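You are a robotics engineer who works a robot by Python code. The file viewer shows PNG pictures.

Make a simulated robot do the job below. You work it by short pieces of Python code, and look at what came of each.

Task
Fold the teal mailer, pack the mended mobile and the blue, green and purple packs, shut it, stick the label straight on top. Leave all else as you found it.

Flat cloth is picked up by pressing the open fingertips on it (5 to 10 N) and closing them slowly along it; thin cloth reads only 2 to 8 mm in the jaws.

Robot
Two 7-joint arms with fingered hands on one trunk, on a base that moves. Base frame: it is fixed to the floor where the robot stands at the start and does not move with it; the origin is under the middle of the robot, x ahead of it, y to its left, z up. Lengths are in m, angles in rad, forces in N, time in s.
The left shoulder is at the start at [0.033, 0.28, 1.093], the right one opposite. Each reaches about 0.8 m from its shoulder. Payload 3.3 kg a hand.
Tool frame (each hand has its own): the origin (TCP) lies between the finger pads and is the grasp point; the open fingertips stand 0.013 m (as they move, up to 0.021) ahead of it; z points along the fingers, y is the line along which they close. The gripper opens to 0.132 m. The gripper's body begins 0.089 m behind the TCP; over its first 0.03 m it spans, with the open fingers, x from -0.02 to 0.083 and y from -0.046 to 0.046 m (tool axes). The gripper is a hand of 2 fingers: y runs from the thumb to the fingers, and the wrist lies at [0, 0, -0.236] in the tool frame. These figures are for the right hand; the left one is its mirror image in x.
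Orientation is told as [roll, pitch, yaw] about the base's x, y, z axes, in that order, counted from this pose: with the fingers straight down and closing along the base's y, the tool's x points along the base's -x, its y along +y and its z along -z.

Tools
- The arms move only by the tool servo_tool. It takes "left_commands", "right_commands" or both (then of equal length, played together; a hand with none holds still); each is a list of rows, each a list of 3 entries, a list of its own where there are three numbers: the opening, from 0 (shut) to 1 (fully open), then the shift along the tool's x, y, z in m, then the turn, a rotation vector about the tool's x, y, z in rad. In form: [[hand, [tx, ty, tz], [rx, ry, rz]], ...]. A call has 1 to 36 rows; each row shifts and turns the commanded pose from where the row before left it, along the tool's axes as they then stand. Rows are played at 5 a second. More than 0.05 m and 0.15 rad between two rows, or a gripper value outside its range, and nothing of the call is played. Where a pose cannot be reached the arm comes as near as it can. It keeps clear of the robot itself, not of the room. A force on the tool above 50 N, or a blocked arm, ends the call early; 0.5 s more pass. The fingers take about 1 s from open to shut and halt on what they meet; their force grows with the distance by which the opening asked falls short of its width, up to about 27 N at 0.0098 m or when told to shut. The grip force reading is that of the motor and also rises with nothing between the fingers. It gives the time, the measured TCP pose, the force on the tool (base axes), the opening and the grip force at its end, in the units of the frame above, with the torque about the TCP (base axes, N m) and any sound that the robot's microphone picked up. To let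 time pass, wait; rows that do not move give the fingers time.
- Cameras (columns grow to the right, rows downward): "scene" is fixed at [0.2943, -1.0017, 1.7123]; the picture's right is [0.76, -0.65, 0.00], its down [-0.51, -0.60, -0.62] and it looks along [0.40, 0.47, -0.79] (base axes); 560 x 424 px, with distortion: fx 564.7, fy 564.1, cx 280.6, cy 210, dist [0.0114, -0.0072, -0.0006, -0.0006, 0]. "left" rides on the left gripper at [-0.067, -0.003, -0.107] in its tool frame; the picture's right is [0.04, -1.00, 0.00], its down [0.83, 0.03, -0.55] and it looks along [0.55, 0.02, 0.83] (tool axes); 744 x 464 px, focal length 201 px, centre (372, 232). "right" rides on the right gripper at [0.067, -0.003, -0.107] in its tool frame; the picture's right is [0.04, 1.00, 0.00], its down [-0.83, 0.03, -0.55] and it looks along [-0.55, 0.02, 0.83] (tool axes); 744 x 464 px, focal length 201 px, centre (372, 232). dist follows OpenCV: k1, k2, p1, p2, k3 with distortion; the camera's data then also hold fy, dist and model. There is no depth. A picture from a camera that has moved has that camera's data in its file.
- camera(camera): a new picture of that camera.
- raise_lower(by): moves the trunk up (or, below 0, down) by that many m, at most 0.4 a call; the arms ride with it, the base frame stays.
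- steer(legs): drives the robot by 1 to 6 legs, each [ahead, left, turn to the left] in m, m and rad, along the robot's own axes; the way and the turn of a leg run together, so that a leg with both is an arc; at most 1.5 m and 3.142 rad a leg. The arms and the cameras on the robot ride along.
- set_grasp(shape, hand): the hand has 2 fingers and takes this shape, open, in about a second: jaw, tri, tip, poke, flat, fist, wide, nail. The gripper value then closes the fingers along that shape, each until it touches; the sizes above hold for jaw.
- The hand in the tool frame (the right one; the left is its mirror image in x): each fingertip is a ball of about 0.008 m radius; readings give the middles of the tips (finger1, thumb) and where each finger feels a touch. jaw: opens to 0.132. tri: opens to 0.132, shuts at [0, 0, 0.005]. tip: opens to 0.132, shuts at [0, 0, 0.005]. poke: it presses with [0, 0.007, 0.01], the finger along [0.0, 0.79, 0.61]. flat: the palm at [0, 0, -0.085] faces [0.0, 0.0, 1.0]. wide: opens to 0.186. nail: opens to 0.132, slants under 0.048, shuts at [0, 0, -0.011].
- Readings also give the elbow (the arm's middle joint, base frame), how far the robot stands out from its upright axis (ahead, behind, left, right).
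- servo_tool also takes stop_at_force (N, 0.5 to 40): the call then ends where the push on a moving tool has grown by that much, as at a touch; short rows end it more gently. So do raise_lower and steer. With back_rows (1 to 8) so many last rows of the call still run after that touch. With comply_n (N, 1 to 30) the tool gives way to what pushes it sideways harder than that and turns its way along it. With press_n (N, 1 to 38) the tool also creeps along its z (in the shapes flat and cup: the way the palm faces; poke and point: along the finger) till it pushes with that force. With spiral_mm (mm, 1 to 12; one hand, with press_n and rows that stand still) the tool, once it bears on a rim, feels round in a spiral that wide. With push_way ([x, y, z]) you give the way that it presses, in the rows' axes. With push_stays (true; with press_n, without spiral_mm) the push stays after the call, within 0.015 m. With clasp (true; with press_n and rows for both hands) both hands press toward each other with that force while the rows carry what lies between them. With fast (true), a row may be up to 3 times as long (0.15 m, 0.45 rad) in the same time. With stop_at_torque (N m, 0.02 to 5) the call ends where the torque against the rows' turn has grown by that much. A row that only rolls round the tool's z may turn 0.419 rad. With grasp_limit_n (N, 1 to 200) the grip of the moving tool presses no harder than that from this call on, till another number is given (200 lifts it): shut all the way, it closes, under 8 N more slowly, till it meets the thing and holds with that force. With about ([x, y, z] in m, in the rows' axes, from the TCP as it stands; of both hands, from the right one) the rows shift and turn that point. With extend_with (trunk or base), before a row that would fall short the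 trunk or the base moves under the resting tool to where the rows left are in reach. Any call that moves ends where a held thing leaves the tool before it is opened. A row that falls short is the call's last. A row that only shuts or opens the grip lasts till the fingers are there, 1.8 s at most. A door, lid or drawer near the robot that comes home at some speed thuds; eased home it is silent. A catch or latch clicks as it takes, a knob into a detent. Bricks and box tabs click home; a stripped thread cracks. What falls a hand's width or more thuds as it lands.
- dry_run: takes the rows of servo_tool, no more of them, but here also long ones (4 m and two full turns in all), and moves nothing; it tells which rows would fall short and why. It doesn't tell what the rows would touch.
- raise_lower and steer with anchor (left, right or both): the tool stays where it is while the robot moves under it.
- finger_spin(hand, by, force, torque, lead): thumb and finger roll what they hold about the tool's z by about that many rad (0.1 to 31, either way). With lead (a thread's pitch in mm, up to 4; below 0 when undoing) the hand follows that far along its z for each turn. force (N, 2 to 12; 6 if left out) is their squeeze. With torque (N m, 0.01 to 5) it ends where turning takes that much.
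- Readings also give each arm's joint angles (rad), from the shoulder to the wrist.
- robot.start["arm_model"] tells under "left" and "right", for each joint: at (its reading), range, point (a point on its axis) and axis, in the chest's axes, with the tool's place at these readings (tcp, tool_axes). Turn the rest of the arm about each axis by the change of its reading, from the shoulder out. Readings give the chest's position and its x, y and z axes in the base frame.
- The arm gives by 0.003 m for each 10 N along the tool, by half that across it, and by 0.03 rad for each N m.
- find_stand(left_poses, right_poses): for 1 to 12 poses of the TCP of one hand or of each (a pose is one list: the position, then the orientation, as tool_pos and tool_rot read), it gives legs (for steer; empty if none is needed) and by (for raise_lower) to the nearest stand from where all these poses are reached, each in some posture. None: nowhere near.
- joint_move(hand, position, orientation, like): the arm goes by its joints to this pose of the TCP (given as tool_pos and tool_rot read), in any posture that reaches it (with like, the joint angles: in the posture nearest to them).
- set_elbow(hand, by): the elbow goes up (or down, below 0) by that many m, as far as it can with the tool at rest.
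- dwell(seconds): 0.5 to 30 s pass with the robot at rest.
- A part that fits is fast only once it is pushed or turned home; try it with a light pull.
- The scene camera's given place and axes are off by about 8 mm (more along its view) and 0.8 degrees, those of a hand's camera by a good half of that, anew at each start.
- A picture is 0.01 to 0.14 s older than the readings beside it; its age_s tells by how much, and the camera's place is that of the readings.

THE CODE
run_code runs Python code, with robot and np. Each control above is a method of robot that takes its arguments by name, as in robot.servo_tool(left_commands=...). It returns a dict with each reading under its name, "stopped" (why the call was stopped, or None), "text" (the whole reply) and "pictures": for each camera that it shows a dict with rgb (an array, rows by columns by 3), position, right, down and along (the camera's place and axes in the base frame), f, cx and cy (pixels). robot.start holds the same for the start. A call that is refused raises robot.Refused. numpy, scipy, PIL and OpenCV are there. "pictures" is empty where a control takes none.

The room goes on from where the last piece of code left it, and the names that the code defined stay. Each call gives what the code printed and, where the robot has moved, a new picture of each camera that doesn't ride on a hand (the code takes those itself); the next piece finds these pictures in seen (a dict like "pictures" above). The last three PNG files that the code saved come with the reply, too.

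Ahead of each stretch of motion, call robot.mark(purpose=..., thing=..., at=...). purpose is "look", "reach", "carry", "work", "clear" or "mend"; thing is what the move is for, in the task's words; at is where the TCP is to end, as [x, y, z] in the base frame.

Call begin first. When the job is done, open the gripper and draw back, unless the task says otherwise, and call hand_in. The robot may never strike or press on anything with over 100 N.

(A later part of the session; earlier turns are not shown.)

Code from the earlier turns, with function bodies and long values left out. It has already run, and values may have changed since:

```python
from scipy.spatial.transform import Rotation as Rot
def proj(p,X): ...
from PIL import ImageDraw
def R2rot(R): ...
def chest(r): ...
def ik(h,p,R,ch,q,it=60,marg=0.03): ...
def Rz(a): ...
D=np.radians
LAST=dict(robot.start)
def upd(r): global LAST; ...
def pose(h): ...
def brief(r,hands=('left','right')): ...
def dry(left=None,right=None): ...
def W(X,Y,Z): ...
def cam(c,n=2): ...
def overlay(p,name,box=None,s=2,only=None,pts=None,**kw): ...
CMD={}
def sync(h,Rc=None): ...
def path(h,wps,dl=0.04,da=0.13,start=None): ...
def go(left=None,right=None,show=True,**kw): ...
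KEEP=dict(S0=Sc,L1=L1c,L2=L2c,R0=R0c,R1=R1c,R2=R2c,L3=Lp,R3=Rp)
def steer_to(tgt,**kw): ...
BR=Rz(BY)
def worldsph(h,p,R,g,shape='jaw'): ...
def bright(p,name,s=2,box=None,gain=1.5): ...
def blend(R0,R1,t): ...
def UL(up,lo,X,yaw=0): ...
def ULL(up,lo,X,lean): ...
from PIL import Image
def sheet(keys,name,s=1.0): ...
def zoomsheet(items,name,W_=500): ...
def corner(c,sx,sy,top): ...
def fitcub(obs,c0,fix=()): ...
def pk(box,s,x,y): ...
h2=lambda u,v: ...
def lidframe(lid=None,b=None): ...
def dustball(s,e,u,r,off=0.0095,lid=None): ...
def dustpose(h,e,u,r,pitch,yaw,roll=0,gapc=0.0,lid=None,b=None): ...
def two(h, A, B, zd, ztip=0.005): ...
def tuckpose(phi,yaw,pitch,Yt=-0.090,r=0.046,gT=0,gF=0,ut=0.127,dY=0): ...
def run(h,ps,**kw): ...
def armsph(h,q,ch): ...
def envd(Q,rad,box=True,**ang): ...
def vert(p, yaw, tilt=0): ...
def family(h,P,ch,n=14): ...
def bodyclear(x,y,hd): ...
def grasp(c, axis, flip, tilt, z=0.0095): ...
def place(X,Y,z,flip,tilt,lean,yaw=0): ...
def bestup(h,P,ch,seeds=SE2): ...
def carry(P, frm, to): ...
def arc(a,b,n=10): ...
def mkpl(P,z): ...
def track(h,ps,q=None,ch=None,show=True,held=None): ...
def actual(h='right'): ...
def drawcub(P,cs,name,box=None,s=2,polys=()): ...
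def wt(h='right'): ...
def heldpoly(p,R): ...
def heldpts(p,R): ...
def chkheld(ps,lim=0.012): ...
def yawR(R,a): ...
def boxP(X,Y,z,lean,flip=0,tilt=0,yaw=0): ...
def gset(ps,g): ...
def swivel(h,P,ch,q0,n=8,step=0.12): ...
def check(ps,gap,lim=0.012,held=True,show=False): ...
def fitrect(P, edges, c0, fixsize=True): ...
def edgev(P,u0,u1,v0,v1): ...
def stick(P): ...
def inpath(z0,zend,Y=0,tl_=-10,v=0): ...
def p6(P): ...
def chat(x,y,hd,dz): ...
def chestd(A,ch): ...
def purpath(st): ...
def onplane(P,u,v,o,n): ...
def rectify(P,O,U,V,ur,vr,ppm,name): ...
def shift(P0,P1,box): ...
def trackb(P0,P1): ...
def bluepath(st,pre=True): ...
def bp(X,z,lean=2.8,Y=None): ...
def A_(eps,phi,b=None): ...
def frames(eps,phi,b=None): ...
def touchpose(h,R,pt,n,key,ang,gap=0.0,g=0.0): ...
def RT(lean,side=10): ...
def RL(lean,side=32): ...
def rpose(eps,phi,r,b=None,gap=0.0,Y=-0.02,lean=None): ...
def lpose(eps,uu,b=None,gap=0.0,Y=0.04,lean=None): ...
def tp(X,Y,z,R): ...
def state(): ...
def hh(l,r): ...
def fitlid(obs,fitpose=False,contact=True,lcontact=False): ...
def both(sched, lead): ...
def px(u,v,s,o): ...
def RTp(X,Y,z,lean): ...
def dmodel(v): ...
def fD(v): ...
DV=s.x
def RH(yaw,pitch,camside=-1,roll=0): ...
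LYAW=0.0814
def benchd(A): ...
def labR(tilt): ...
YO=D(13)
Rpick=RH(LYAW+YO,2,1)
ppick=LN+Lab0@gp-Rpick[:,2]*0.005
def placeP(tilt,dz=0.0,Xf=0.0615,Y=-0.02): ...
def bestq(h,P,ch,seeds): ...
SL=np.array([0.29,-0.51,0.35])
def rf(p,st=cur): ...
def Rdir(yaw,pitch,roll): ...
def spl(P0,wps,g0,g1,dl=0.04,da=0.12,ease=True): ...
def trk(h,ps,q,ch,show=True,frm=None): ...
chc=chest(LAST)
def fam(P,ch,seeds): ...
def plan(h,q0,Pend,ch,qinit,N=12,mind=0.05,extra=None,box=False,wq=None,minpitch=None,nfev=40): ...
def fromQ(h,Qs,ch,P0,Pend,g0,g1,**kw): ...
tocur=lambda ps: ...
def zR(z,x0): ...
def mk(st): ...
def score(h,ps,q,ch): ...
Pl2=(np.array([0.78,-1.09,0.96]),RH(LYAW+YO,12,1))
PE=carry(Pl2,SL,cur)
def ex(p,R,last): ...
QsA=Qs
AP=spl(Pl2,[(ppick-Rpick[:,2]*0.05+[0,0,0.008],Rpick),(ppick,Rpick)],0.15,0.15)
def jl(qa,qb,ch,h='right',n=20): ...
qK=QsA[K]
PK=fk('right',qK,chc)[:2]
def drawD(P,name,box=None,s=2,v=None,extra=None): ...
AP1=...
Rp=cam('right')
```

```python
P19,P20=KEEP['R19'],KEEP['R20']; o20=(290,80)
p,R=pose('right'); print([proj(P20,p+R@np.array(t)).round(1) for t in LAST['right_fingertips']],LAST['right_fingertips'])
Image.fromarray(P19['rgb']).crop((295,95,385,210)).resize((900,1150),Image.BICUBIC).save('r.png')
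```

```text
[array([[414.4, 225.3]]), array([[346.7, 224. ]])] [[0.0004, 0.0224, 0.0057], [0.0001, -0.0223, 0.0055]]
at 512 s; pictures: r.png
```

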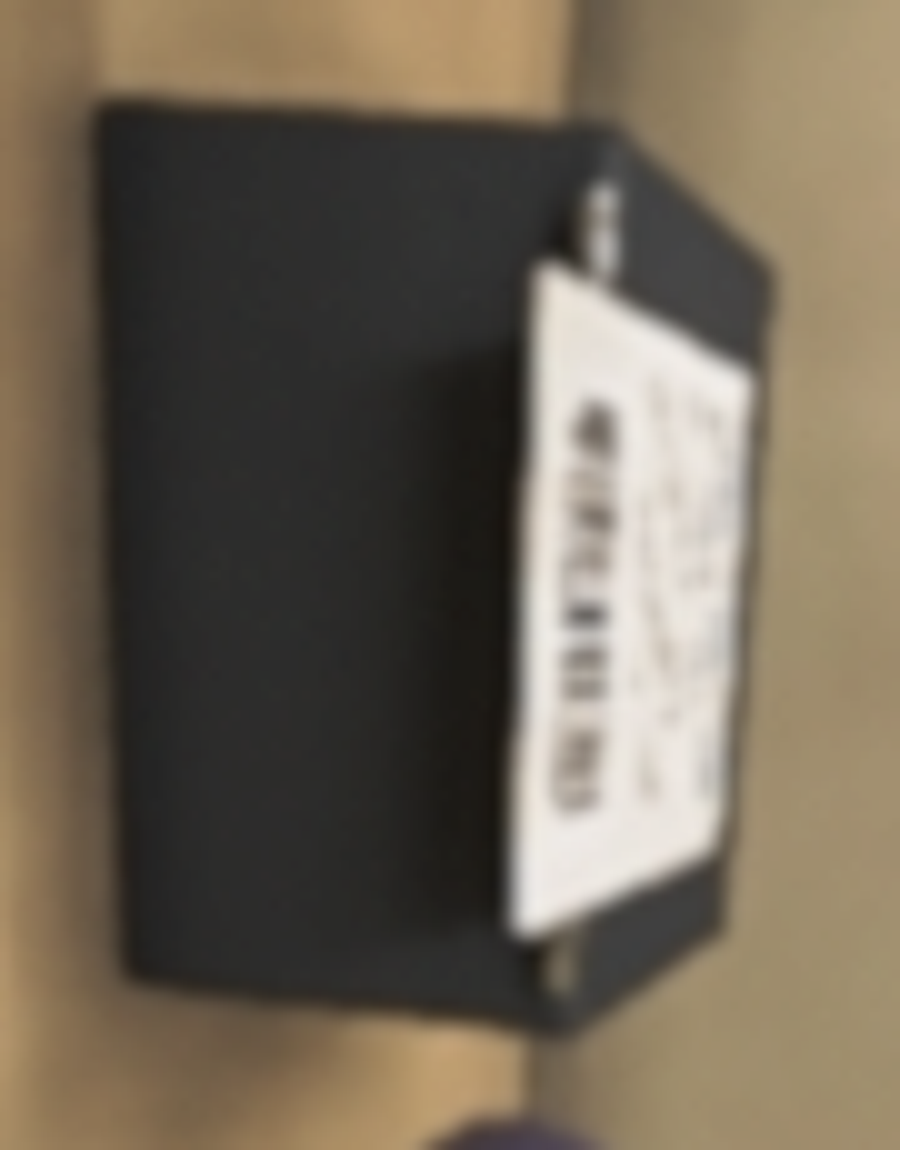

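```python
pk_=ppick+[0,0.002,0.0005]
AP2=path('right',[(pk_-Rpick[:,2]*0.032+[0,0,0.0012],Rpick,0.14,1),(pk_-Rpick[:,2]*0.016,Rpick,0.125,1),(pk_-Rpick[:,2]*0.005,Rpick,0.11,1),(pk_,Rpick,0.095,1)])
r=go(right=AP2,stop_at_force=5)
Rp=cam('right'); KEEP['R21']=Rp; drawD(Rp,'r2.png',(280,80,480,320),5); Image.fromarray(Rp['rgb']).crop((280,80,480,320)).resize((1000,1200),Image.BICUBIC).save('r3.png'); print(LAST['right_touch'] if 'right_touch' in LAST else None)
```

```text
t 514.0 stopped: None
  right [0.9227, -1.045, 0.8931] [1.534, -0.004, -1.263] F [-0.3, 1.1, 1.0] gap 0.0168 g 0.0 q [-0.09  0.88  0.73  0.78 -0.81  0.63  0.34]
  > right joints allow a turn about the tool's z of: [3.142, -5.061]
  err right [ 0.0014  0.0007 -0.0013] 0.004 tips [array([ 0.3552, -0.9024,  0.0826]), array([ 0.3539, -0.9039,  0.0566])]
[[-0.0002, 0.0361, 0.0049], [0.0005, -0.0497, 0.0044]]
at 514 s; pictures: scene, r2.png, r3.png
```

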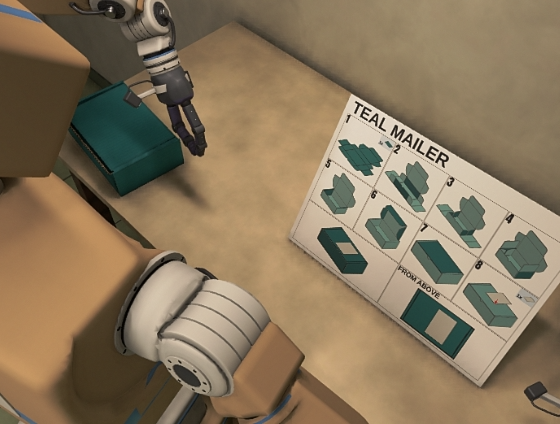

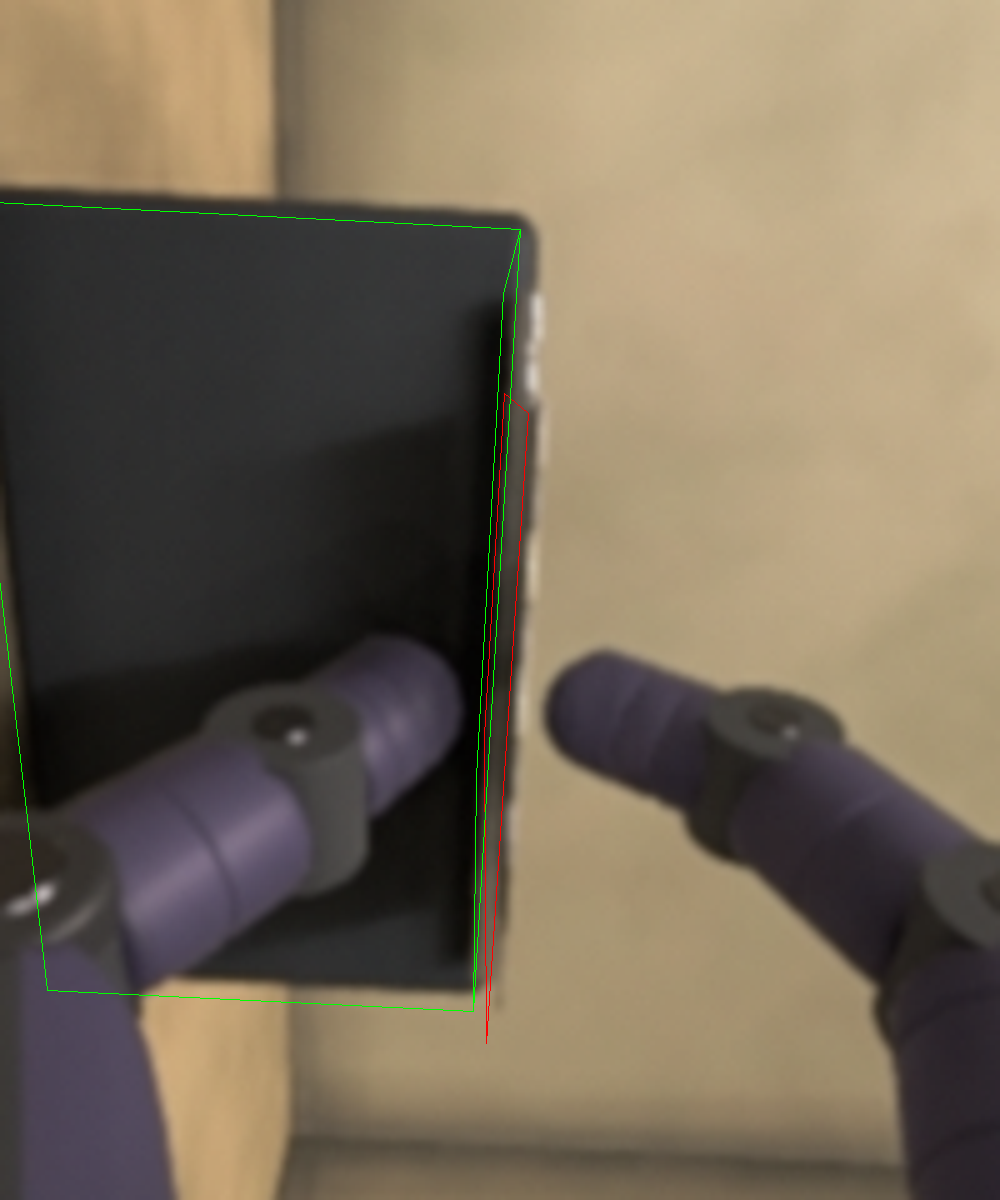

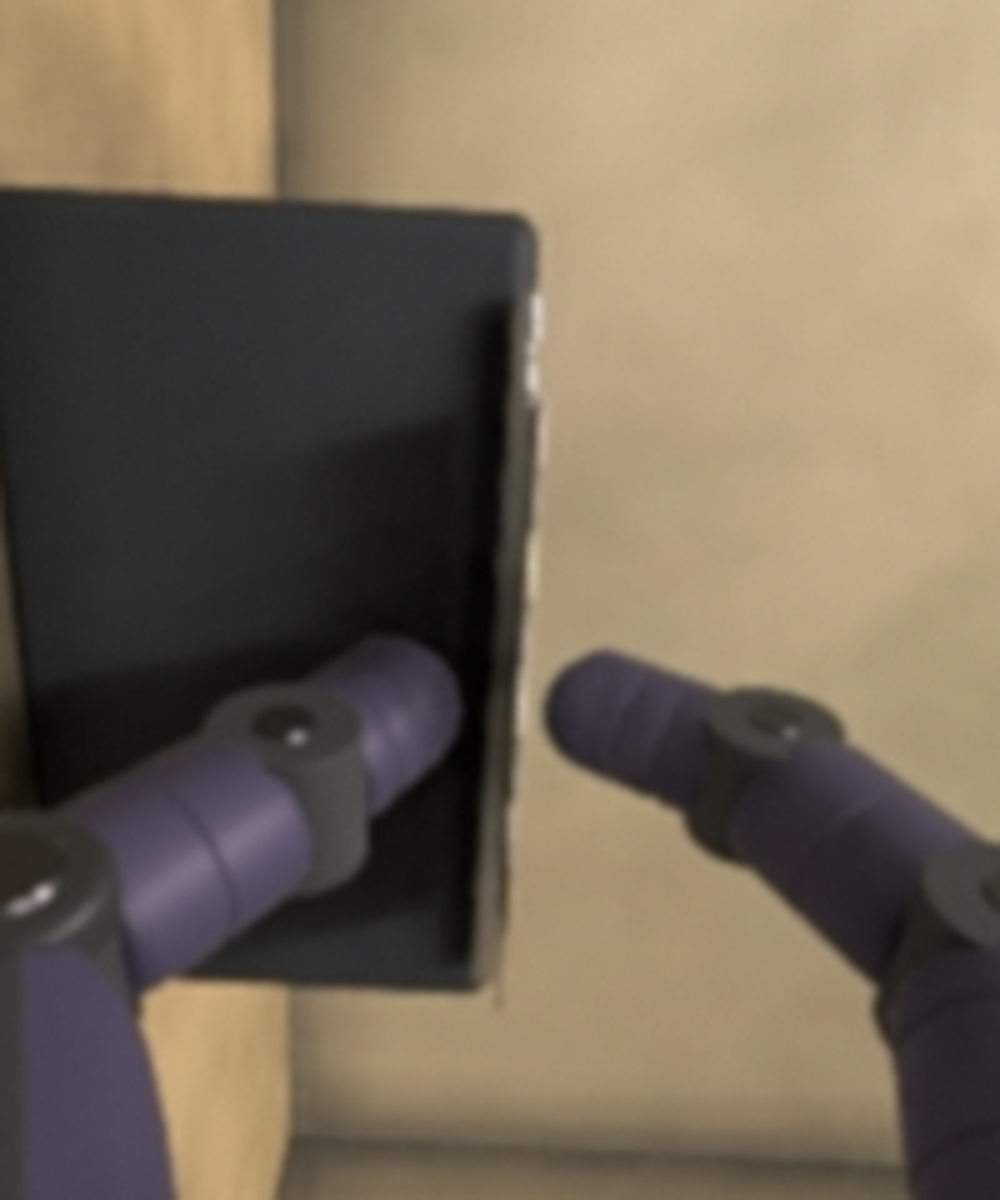

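```python
pk2=CMD['right'][0]+[0,0,0.0019]+Rpick[:,2]*0.001
r=go(right=[(pk2,Rpick,0.07),(pk2,Rpick,0.0),(pk2,Rpick,0.0),(pk2,Rpick,0.0)])
print(r['right_fingertips'],r.get('right_touch'),r['right_torque'])
Rp=cam('right'); KEEP['R22']=Rp; Image.fromarray(Rp['rgb']).crop((280,80,480,320)).resize((1000,1200),Image.BICUBIC).save('r3.png')
```

```text
t 515.6 stopped: None
  right [0.9254, -1.0451, 0.8952] [1.536, -0.002, -1.263] F [2.0, 1.1, 1.1] gap 0.0001 g 27.1 q [-0.09  0.88  0.74  0.79 -0.82  0.62  0.34]
  > left_mean force: [0.07, -0.06, 0.09]
  > right_mean force: [1.28, -0.07, 0.62]
  > right_touch: [[-0.0001, 0.0014, 0.004], [-0.0004, 0.0002, 0.0028]]
  > right joints allow a turn about the tool's z of: [3.142, -5.061]
  err right [ 0.0032  0.0003 -0.001 ] 0.002 tips [array([ 0.3586, -0.9021,  0.0789]), array([ 0.3574, -0.9029,  0.0687])]
[[0.0008, 0.0059, 0.0041], [0.0004, -0.0043, 0.0031]] [[-0.0001, 0.0014, 0.004], [-0.0004, 0.0002, 0.0028]] [0.02, -0.04, 0.0]
at 516 s; pictures: scene, r3.png
```

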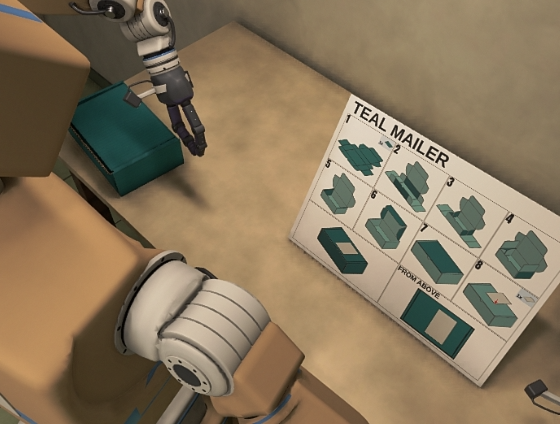

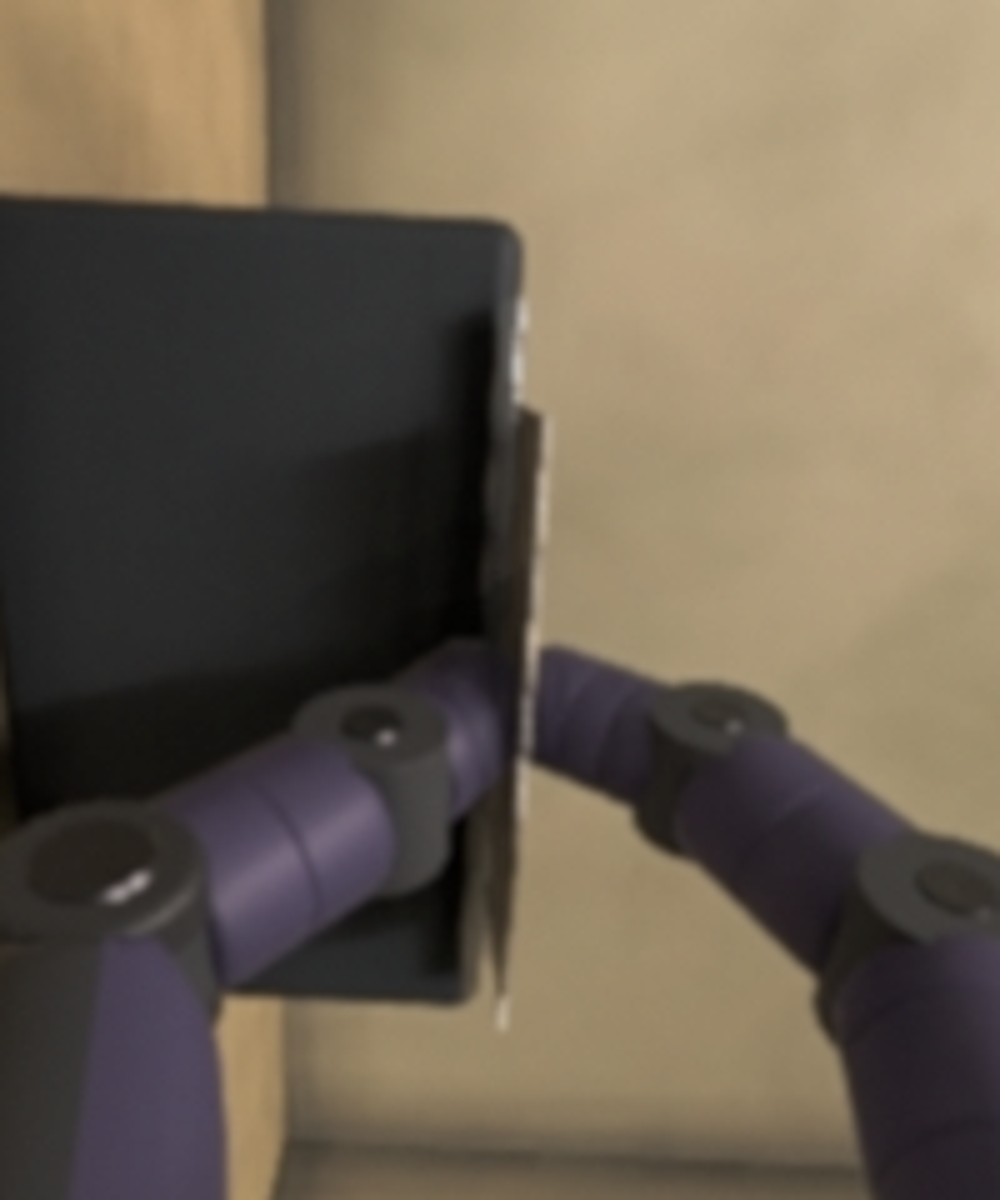

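```python
ax=Rz(LYAW)[:,0]; p0=CMD['right'][0]
ps=[(p0-ax*a+[0,0,b],Rpick,0.0) for a,b in [(0.0005,0.003),(0.0015,0.007),(0.003,0.012),(0.006,0.017),(0.010,0.022)]]
robot.mark(purpose='carry',thing='label',at=[float(x) for x in placeP(19)[0]])
r=go(right=ps,stop_at_force=7)
print(r['right_fingertips'],r.get('right_touch'),r['right_torque'],[l for l in r['text'].split('\n') if 'sound' in l.lower() or 'heard' in l.lower()])
Rp=cam('right'); KEEP['R23']=Rp; Image.fromarray(Rp['rgb']).crop((280,80,480,320)).resize((1000,1200),Image.BICUBIC).save('r3.png')
```

```text
t 517.4 stopped: None
  right [0.9139, -1.0465, 0.9184] [1.534, -0.004, -1.263] F [-1.3, 0.1, -0.9] gap 0.0001 g 27.3 q [-0.18  0.84  0.88  0.96 -0.86  0.52  0.39]
  > right_touch: [[-0.0006, 0.001, 0.0043], [-0.0006, 0.0012, 0.0047]]
  > right joints allow a turn about the tool's z of: [3.491, -4.887]
  err right [ 0.0016 -0.0003  0.0002] 0.004 tips [array([ 0.3471, -0.9039,  0.102 ]), array([ 0.346 , -0.9048,  0.0919])]
[[0.0008, 0.0059, 0.0041], [0.0004, -0.0043, 0.0031]] [[-0.0006, 0.001, 0.0043], [-0.0006, 0.0012, 0.0047]] [-0.01, -0.01, 0.02] []
at 517 s; pictures: scene, r3.png
```

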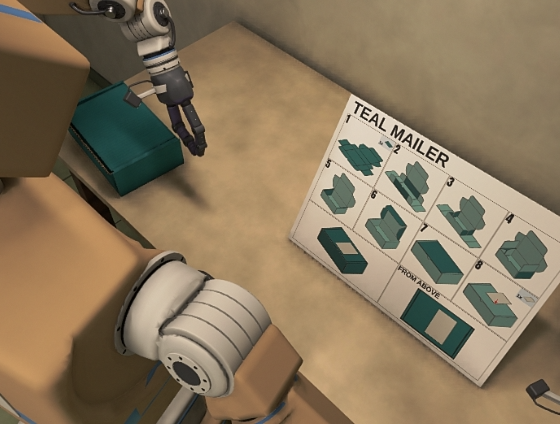

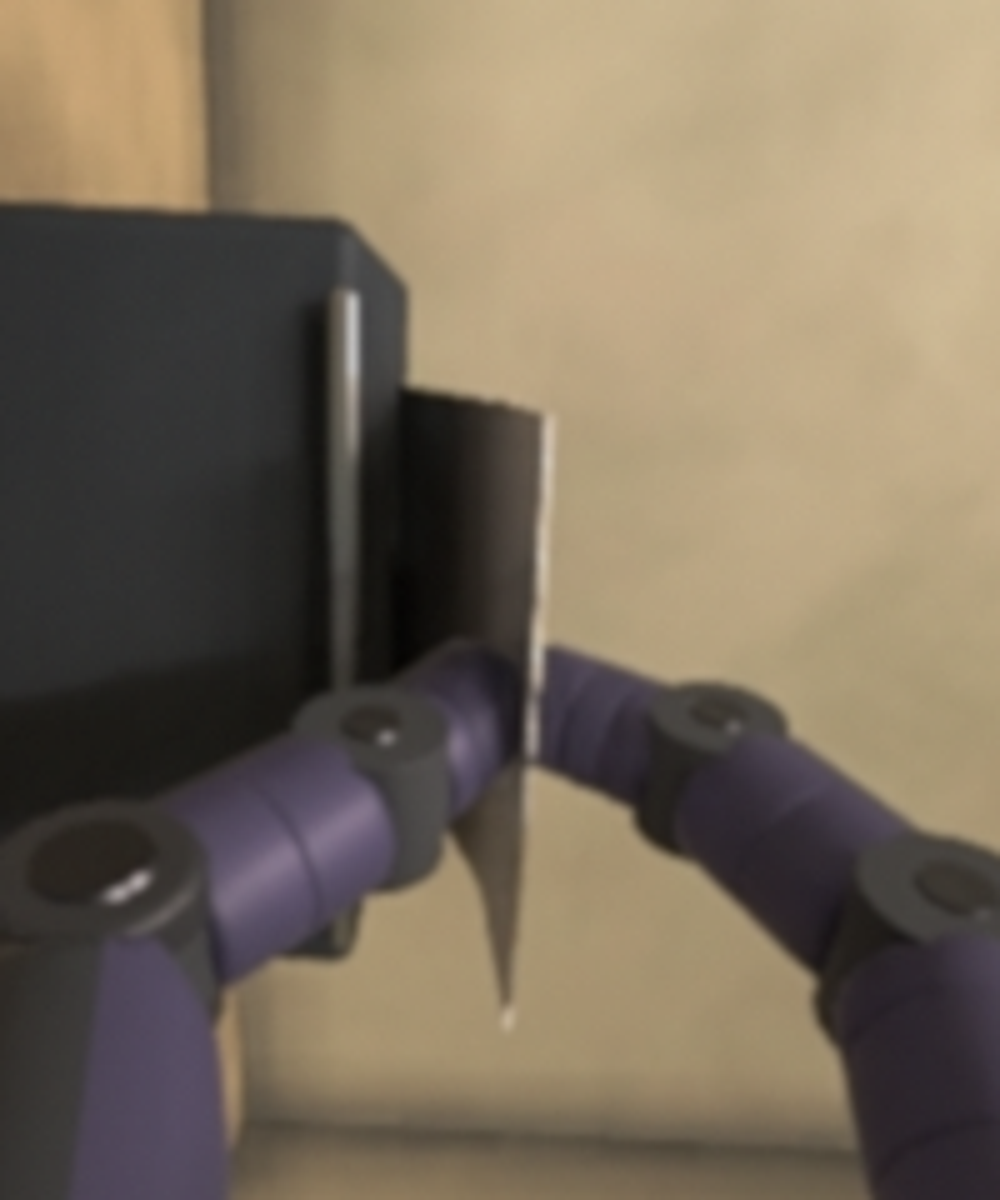

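```python
p0=CMD['right'][0]
PB=(np.array([0.80,-1.085,1.0]),RH(LYAW+YO,4,1))
ps=spl(CMD['right'],[(p0-ax*0.018+[0,0,0.035],Rpick),(p0-ax*0.06+[0,-0.012,0.07],blend(Rpick,PB[1],0.5)),PB],0,0,dl=0.025)
q=trk('right',ps,np.array(LAST['right_joint angles']),chest(LAST))
r=go(right=ps)
print(r['right_fingertips'],r.get('right_touch'))
Rp=cam('right'); KEEP['R24']=Rp; bright(Rp,'r.png',2,gain=1.2); bright(Rp,'r3.png',5,(280,80,480,320),gain=1.3)
```

```text
0 [ 0.909 -1.046  0.925] e0.000 el [ 0.48 -0.99  0.99] [-0.18  0.84  0.9   0.98 -0.87  0.51  0.41] sh0.50 arm 0.056 hand 0.045 chest 0.273
1 [ 0.902 -1.046  0.94 ] e0.000 el [ 0.47 -0.99  0.99] [-0.22  0.82  0.98  1.07 -0.89  0.46  0.44] sh0.49 arm 0.054 hand 0.051 chest 0.271
2 [ 0.891 -1.048  0.958] e0.000 el [ 0.46 -0.99  0.99] [-0.27  0.8   1.06  1.16 -0.93  0.41  0.49] sh0.48 arm 0.053 hand 0.063 chest 0.271
3 [ 0.877 -1.053  0.973] e0.000 el [ 0.44 -0.99  0.99] [-0.33  0.79  1.15  1.23 -0.96  0.39  0.54] sh0.47 arm 0.055 hand 0.081 chest 0.271
4 [ 0.86  -1.06   0.985] e0.000 el [ 0.43 -1.    0.99] [-0.39  0.78  1.23  1.29 -1.    0.39  0.58] sh0.46 arm 0.058 hand 0.101 chest 0.272
5 [ 0.841 -1.068  0.993] e0.000 el [ 0.42 -1.    1.  ] [-0.45  0.77  1.3   1.32 -1.04  0.4   0.6 ] sh0.46 arm 0.061 hand 0.109 chest 0.272
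6 [ 0.822 -1.076  0.997] e0.000 el [ 0.4 -1.   1. ] [-0.51  0.75  1.37  1.33 -1.07  0.43  0.61] sh0.45 arm 0.064 hand 0.111 chest 0.272
7 [ 0.807 -1.082  0.999] e0.000 el [ 0.39 -1.    1.  ] [-0.55  0.74  1.41  1.34 -1.1   0.45  0.61] sh0.45 arm 0.067 hand 0.110 chest 0.271
8 [ 0.8   -1.085  1.   ] e0.000 el [ 0.39 -1.    1.  ] [-0.57  0.74  1.43  1.34 -1.11  0.46  0.6 ] sh0.45 arm 0.069 hand 0.111 chest 0.271
t 519.7 stopped: None
  right [0.801, -1.0844, 0.9997] [1.504, -0.002, -1.267] F [-0.1, -0.5, 0.4] gap 0.0001 g 27.1 q [-0.57  0.73  1.44  1.36 -1.1   0.46  0.62]
  > right_touch: [[-0.0006, 0.0012, 0.0038], [-0.0003, 0.0005, 0.004]]
  > right joints allow a turn about the tool's z of: [2.443, -4.189]
  err right [ 0.001   0.0006 -0.0003] 0.006 tips [array([ 0.2359, -0.9459,  0.1832]), array([ 0.2344, -0.9469,  0.1731])]
[[0.0008, 0.0059, 0.0041], [0.0004, -0.0043, 0.0031]] [[-0.0006, 0.0012, 0.0038], [-0.0003, 0.0005, 0.004]]
at 520 s; pictures: scene, r.png, r3.png
```

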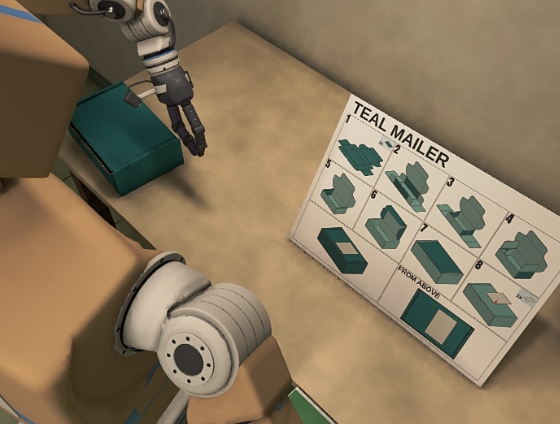

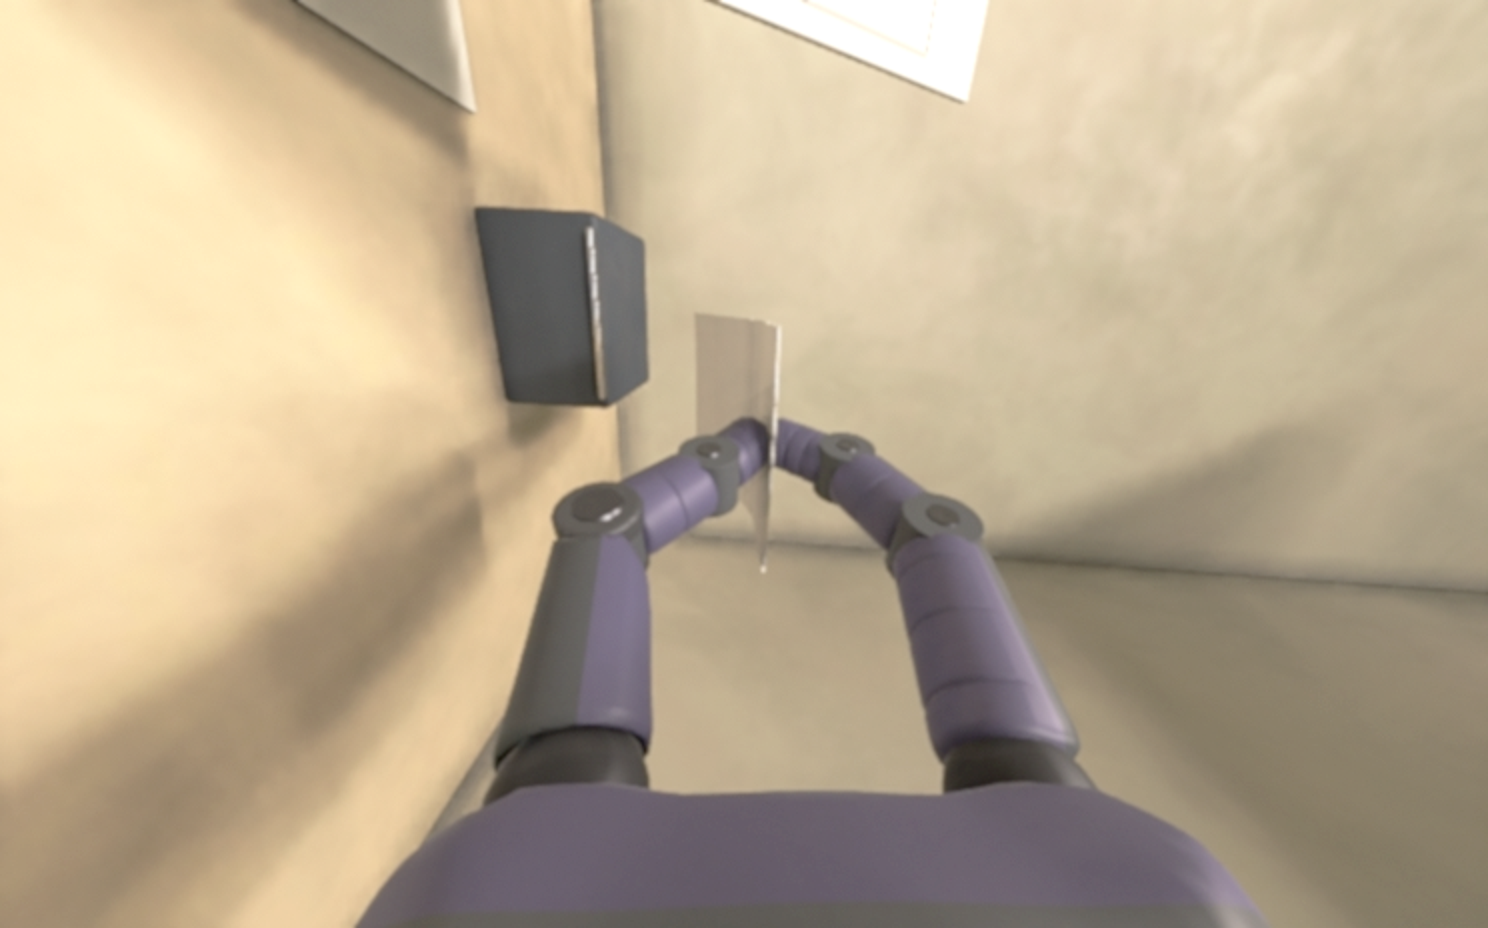

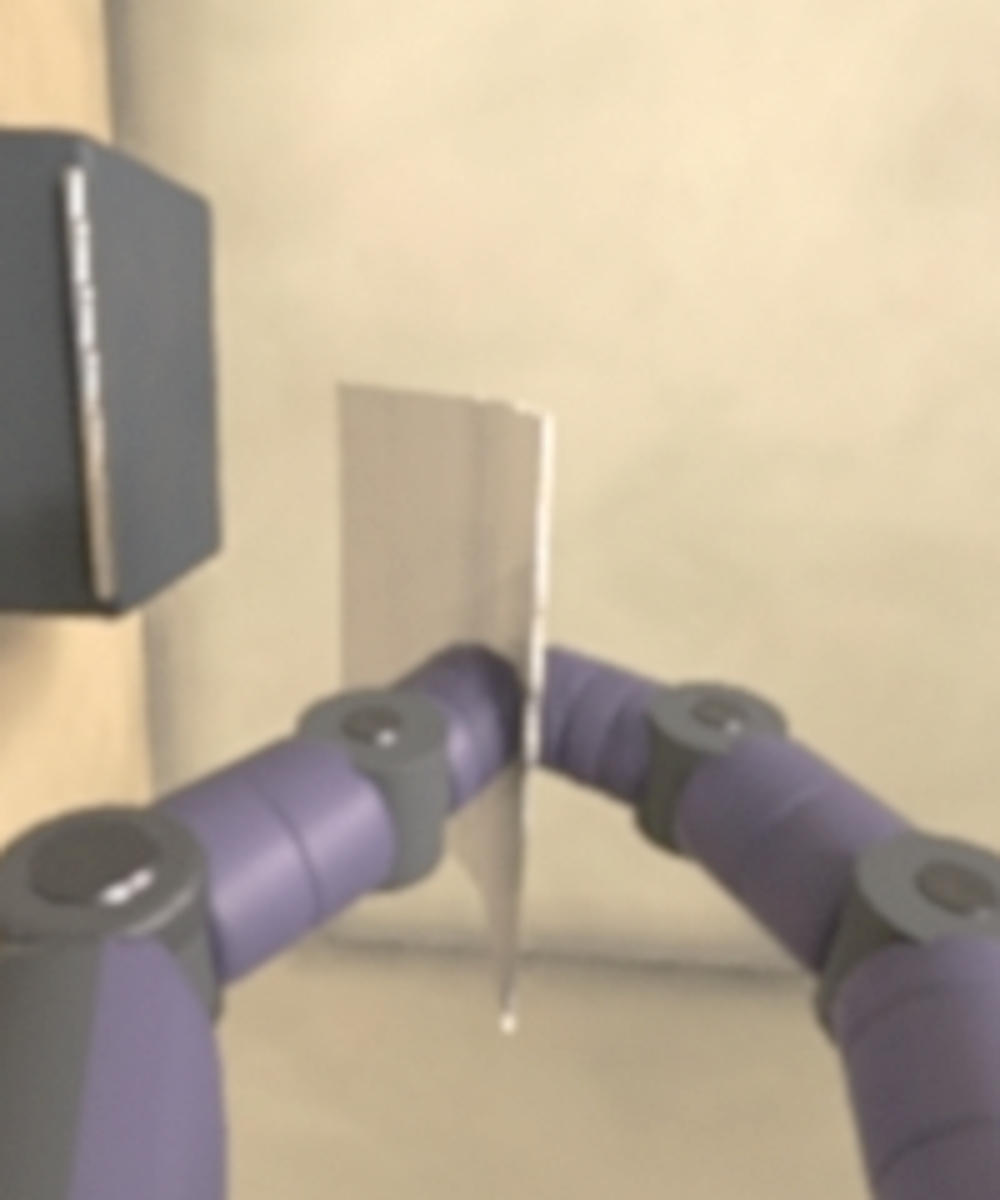

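```python
cur=np.array(LAST['robot x, y, heading']); chc=chest(LAST); q0=np.array(LAST['right_joint angles']); ql0=np.array(LAST['left_joint angles'])
def gripP(X,Y,z,pitch,yo=YO):
    # hand pose for a grip point at box (X,Y,z), the label along box X, pitched about the box's Y
    R=BR@Rot.from_euler('y',D(pitch)).as_matrix()@RH(yo,0,1); return W(X,Y,z)-R[:,2]*0.004,R
PH=gripP(-0.03,-0.02,0.165,10)
def swingR(st):
    P0=carry(CMD['right'],cur,st); a=carry((np.array([0.44,-0.50,1.0]),RH(0.0,8,1)),np.zeros(3),st); b=carry((np.array([0.50,-0.22,1.0]),RH(0.25,10,1)),np.zeros(3),st)
    return spl(P0,[a,b,PH],0,0,dl=0.042)
for st in [(0.11,-0.05,-0.3),(0.08,-0.03,-0.35),(0.07,-0.08,-0.25),(0.1,0.0,-0.4),(0.05,-0.1,-0.25),(0.06,0.0,-0.4)]:
    st=np.array(st); ch=carry(chc,cur,st); ps=swingR(st)+[(*gripP(-0.036,-0.02,0.11,15),0),(*gripP(-0.08,-0.02,0.12,25),0)]
    print(st,bodyclear(*st),len(ps),score('right',ps,q0,ch),[(l,np.round(ik('left',W(0.045,-0.02,0.088),RL(l,32),ch,ql0,60)[0],2).tolist()) for l in (10,)])
SP=np.array([0.08,-0.03,-0.35])
for s in arc(cur,SP,10):
    o=[]
    for h in ('left','right'):
        P=carry(pose(h),cur,s); Q,rad,N=worldsph(h,*P,0.0,'jaw')
        if h=='right':
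            Lq=np.array([P[0]+P[1]@np.array([x,-0.04,0.11]) for x in (-0.065,0.0,0.03)]); Q=np.vstack([Q,Lq]); rad=np.r_[rad,[0.005]*3]
        A,pts=armsph(h,np.array(LAST[h+'_joint angles']),carry(chc,cur,s)); AA=np.vstack([A,np.c_[Q,rad]])
        o.append({k:round(float(v),3) for k,v in envd(AA[:,:3],AA[:,3]).items() if v<0.12}); o.append(round(benchd(AA),3))
    print(s.round(3),bodyclear(*s),o)
```

```text
[ 0.11 -0.05 -0.3 ] [0.094 0.249 0.233 0.566] 24 (0.0002, 0.03, 0.102, -0.054, array([-0.02, -0.37, -0.82,  2.13,  0.83, -0.99, -0.77])) [(10, [1.7, 0.34, -1.78, 1.34, -0.83, 0.1, 1.27])]
[ 0.08 -0.03 -0.35] [0.12  0.275 0.259 0.585] 24 (0.0001, 0.03, 0.106, -0.042, array([ 0.08, -0.36, -0.68,  2.02,  0.5 , -1.05, -0.51])) [(10, [1.7, 0.31, -1.81, 1.18, -0.82, 0.17, 1.23])]
[ 0.07 -0.08 -0.25] [0.136 0.293 0.279 0.543] 24 (0.0001, 0.03, 0.098, -0.045, array([ 0.13, -0.37, -0.84,  1.96,  0.86, -0.95, -0.63])) [(10, [1.7, 0.26, -1.84, 1.07, -0.8, 0.29, 1.12])]
[ 0.1  0.  -0.4] [0.102 0.252 0.237 0.61 ] 24 (0.0002, 0.03, 0.119, -0.038, array([ 0.03, -0.34, -0.57,  2.1 ,  0.23, -1.11, -0.37])) [(10, [1.7, 0.33, -1.78, 1.28, -0.83, 0.08, 1.32])]
[ 0.05 -0.1  -0.25] [0.154 0.315 0.3   0.525] 25 (0.0001, 0.03, 0.097, -0.031, array([ 0.23, -0.37, -0.88,  1.83,  0.84, -0.93, -0.49])) [(10, [1.71, 0.27, -1.87, 0.97, -0.8, 0.38, 1.05])]
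[ 0.06  0.   -0.4 ] [0.14  0.292 0.277 0.614] 25 (0.0002, 0.03, 0.119, -0.021, array([ 0.16, -0.35, -0.51,  1.94,  0.12, -1.08, -0.23])) [(10, [1.7, 0.25, -1.84, 1.02, -0.81, 0.24, 1.21])]
[ 0.29  -0.511  0.356] [0.072 0.111 0.097 0.101] [{'box': 0.081}, 0.421, {'card': 0.075}, 0.068]
[ 0.254 -0.471  0.285] [0.113 0.147 0.135 0.15 ] [{'box': 0.075}, 0.429, {'card': 0.07}, 0.068]
[ 0.222 -0.429  0.215] [0.151 0.181 0.172 0.203] [{'box': 0.07}, 0.44, {'card': 0.09}, 0.068]
[ 0.192 -0.384  0.144] [0.16  0.212 0.205 0.258] [{'box': 0.063}, 0.454, {}, 0.068]
[ 0.165 -0.337  0.074] [0.146 0.24  0.235 0.311] [{'box': 0.058}, 0.471, {}, 0.068]
[ 0.142 -0.289  0.003] [0.134 0.254 0.246 0.353] [{'box': 0.052}, 0.491, {}, 0.068]
[ 0.122 -0.239 -0.068] [0.124 0.264 0.255 0.396] [{'box': 0.049}, 0.512, {}, 0.072]
[ 0.106 -0.188 -0.138] [0.118 0.272 0.26  0.442] [{'box': 0.052}, 0.535, {}, 0.087]
[ 0.094 -0.136 -0.209] [0.115 0.276 0.263 0.488] [{'box': 0.058}, 0.559, {}, 0.087]
[ 0.085 -0.083 -0.279] [0.116 0.277 0.262 0.536] [{'box': 0.064}, 0.583, {}, 0.087]
[ 0.08 -0.03 -0.35] [0.12  0.275 0.259 0.585] [{'box': 0.069}, 0.609, {}, 0.087]
at 520 s; pictures: none, as the robot has not moved
```

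```python
def swingR(st):
    P0=carry(CMD['right'],cur,st); PHr=carry(PH,st,np.zeros(3)); P0r=carry(CMD['right'],cur,np.zeros(3))
    mid=(0.5*(P0r[0]+PHr[0])+[0.09,0,0.0],blend(P0r[1],PHr[1],0.5))
    return spl(P0,[carry(mid,np.zeros(3),st),PH],0,0,dl=0.042)
for st in [(0.1,0.1,-0.5),(0.1,0.1,-0.35),(0.12,0.15,-0.5),(0.08,0.12,-0.6),(0.15,0.2,-0.55),(0.05,0.08,-0.5),(0.13,0.22,-0.7),(0.1,0.16,-0.7),(0.15,0.15,-0.35)]:
    st=np.array(st); ch=carry(chc,cur,st); ps=swingR(st)+[(*gripP(-0.036,-0.02,0.11,15),0),(*gripP(-0.08,-0.02,0.12,25),0)]
    o=[]
    for l,sd in ((10,32),(25,38)):
        q,e=ik('left',W(0.05,-0.02,0.088),RL(l,sd),ch,ql0,60); o.append((l,round(float(q[3]),2),round(float(e),3)))
    print(st,bodyclear(*st),len(ps),score('right',ps,q0,ch),o)
```

```text
[ 0.1  0.1 -0.5] [0.13  0.264 0.253 0.705] 23 (0.0, 0.2, 0.137, -0.002, array([ 0.3 , -0.2 , -0.1 ,  1.98, -0.98, -1.05,  0.61])) [(10, 0.93, 0.0), (25, 1.35, 0.0)]
[ 0.1   0.1  -0.35] [0.145 0.275 0.268 0.713] 21 (0.0001, 0.26, 0.137, 0.015, array([ 0.24, -0.08, -0.  ,  2.16, -1.1 , -1.06,  0.82])) [(10, 0.29, 0.0), (25, 1.06, 0.0)]
[ 0.12  0.15 -0.5 ] [0.137 0.266 0.258 0.753] 22 (0.0001, 0.3, 0.137, 0.035, array([ 0.39,  0.06, -0.09,  2.02, -1.17, -0.88,  0.96])) [(10, 0.63, 0.0), (25, 1.16, 0.0)]
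[ 0.08  0.12 -0.6 ] [0.143 0.283 0.269 0.724] 24 (0.0001, 0.2, 0.137, 0.003, array([ 0.44, -0.19, -0.18,  1.75, -0.89, -0.96,  0.54])) [(10, 0.93, 0.0), (25, 1.35, 0.0)]
[ 0.15  0.2  -0.55] [0.133 0.262 0.254 0.799] 21 (0.0, 0.25, 0.137, 0.073, array([ 0.43,  0.24, -0.09,  1.99, -1.21, -0.69,  1.07])) [(10, 0.42, 0.0), (25, 1.05, 0.0)]
[ 0.05  0.08 -0.5 ] [0.164 0.306 0.293 0.69 ] 24 (0.0001, 0.12, 0.137, -0.012, array([ 0.36, -0.28, -0.21,  1.79, -0.6 , -1.04,  0.28])) [(10, 0.64, 0.0), (25, 1.22, 0.0)]
[ 0.13  0.22 -0.7 ] [0.15  0.281 0.27  0.818] 23 (0.0, 0.34, 0.137, 0.064, array([ 0.62,  0.11, -0.2 ,  1.65, -1.12, -0.64,  0.84])) [(10, 0.68, 0.0), (25, 1.15, 0.0)]
[ 0.1   0.16 -0.7 ] [0.135 0.274 0.26  0.761] 25 (0.0, 0.26, 0.137, 0.023, array([ 0.55, -0.11, -0.22,  1.64, -1.01, -0.83,  0.67])) [(10, 1.04, 0.0), (25, 1.4, 0.0)]
[ 0.15  0.15 -0.35] [0.115 0.245 0.238 0.758] 20 (0.0001, 0.18, 0.137, 0.067, array([ 0.23,  0.29,  0.02,  2.33, -1.25, -0.84,  1.27])) [(10, 0.61, 0.006), (25, 0.99, 0.0)]
at 520 s; pictures: none, as the robot has not moved
```

```python
SP=np.array([0.14,0.15,-0.52]); ok=True
for s in arc(cur,SP,12):
    o=[]
    for h in ('left','right'):
        P=carry(pose(h),cur,s); Q,rad,N=worldsph(h,*P,0.0,'jaw')
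        if h=='right':
            Lq=np.array([P[0]+P[1]@np.array([x,-0.04,0.11]) for x in (-0.065,0.0,0.03)]); Q=np.vstack([Q,Lq]); rad=np.r_[rad,[0.005]*3]
        A,pts=armsph(h,np.array(LAST[h+'_joint angles']),carry(chc,cur,s)); AA=np.vstack([A,np.c_[Q,rad]]); d=envd(AA[:,:3],AA[:,3])
        o.append({k:round(float(v),3) for k,v in d.items() if v<0.12}); o.append(round(benchd(AA),3)); ok&=min(d.values())>0.035
    print(s.round(3),bodyclear(*s),o); ok&=bodyclear(*s).min()>0.05
print(ok)
if ok:
    robot.mark(purpose='carry',thing='label',at=[float(x) for x in PH[0]])
    r=steer_to(SP); print(r.get('right_touch'))
    Rp=cam('right'); KEEP['R25']=Rp; bright(Rp,'r.png',2,gain=1.2); Lp=cam('left'); overlay(Lp,'l.png',only=['lid','f','oL','oR'])
```

```text
[ 0.29  -0.511  0.356] [0.072 0.111 0.097 0.101] [{'box': 0.081}, 0.421, {'card': 0.075}, 0.068]
[ 0.256 -0.464  0.283] [0.119 0.145 0.134 0.158] [{'box': 0.073}, 0.435, {'card': 0.064}, 0.068]
[ 0.225 -0.414  0.21 ] [0.163 0.176 0.167 0.218] [{'box': 0.064}, 0.453, {'card': 0.081}, 0.068]
[ 0.198 -0.362  0.137] [0.14  0.204 0.197 0.28 ] [{'box': 0.057}, 0.473, {}, 0.068]
[ 0.175 -0.309  0.064] [0.12  0.227 0.221 0.337] [{'box': 0.051}, 0.496, {}, 0.068]
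[ 0.156 -0.253 -0.009] [0.104 0.236 0.228 0.386] [{'box': 0.051}, 0.521, {}, 0.069]
[ 0.141 -0.197 -0.082] [0.092 0.241 0.231 0.435] [{'box': 0.054}, 0.548, {}, 0.087]
[ 0.131 -0.14  -0.155] [0.086 0.243 0.231 0.486] [{'box': 0.051}, 0.576, {}, 0.087]
[ 0.124 -0.082 -0.228] [0.085 0.241 0.227 0.538] [{'box': 0.05}, 0.604, {}, 0.087]
[ 0.122 -0.024 -0.301] [0.09  0.235 0.221 0.591] [{'box': 0.052}, 0.634, {}, 0.087]
[ 0.124  0.035 -0.374] [0.097 0.233 0.222 0.644] [{'box': 0.054}, 0.664, {}, 0.087]
[ 0.13   0.093 -0.447] [0.107 0.237 0.228 0.697] [{'box': 0.055}, 0.694, {}, 0.088]
[ 0.14  0.15 -0.52] [0.118 0.247 0.239 0.751] [{'box': 0.056}, 0.725, {}, 0.095]
True
t 523.6 stopped: None
  left [0.5033, -0.0069, 0.9585] [0.554, -0.058, 2.261] F [-0.6, 0.0, 0.6] gap 0.0036 g 0.0 q [ 1.86  0.24 -1.8   1.38 -1.01  0.68  0.99]
  right [0.0327, -0.5928, 0.9979] [1.504, -0.001, -2.135] F [0.0, -0.6, -0.5] gap 0.0001 g 27.3 q [-0.57  0.73  1.44  1.35 -1.1   0.46  0.61]
  > right_touch: [[0.0003, 0.0016, 0.0043], [0.0004, 0.0011, 0.0036]]
  > cut short: leg 1
[0.1389, 0.1642, -0.511] [0.1512, 0.1591, 1.1682]
[[0.0003, 0.0016, 0.0043], [0.0004, 0.0011, 0.0036]]
at 524 s; pictures: scene, r.png, l.png
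```

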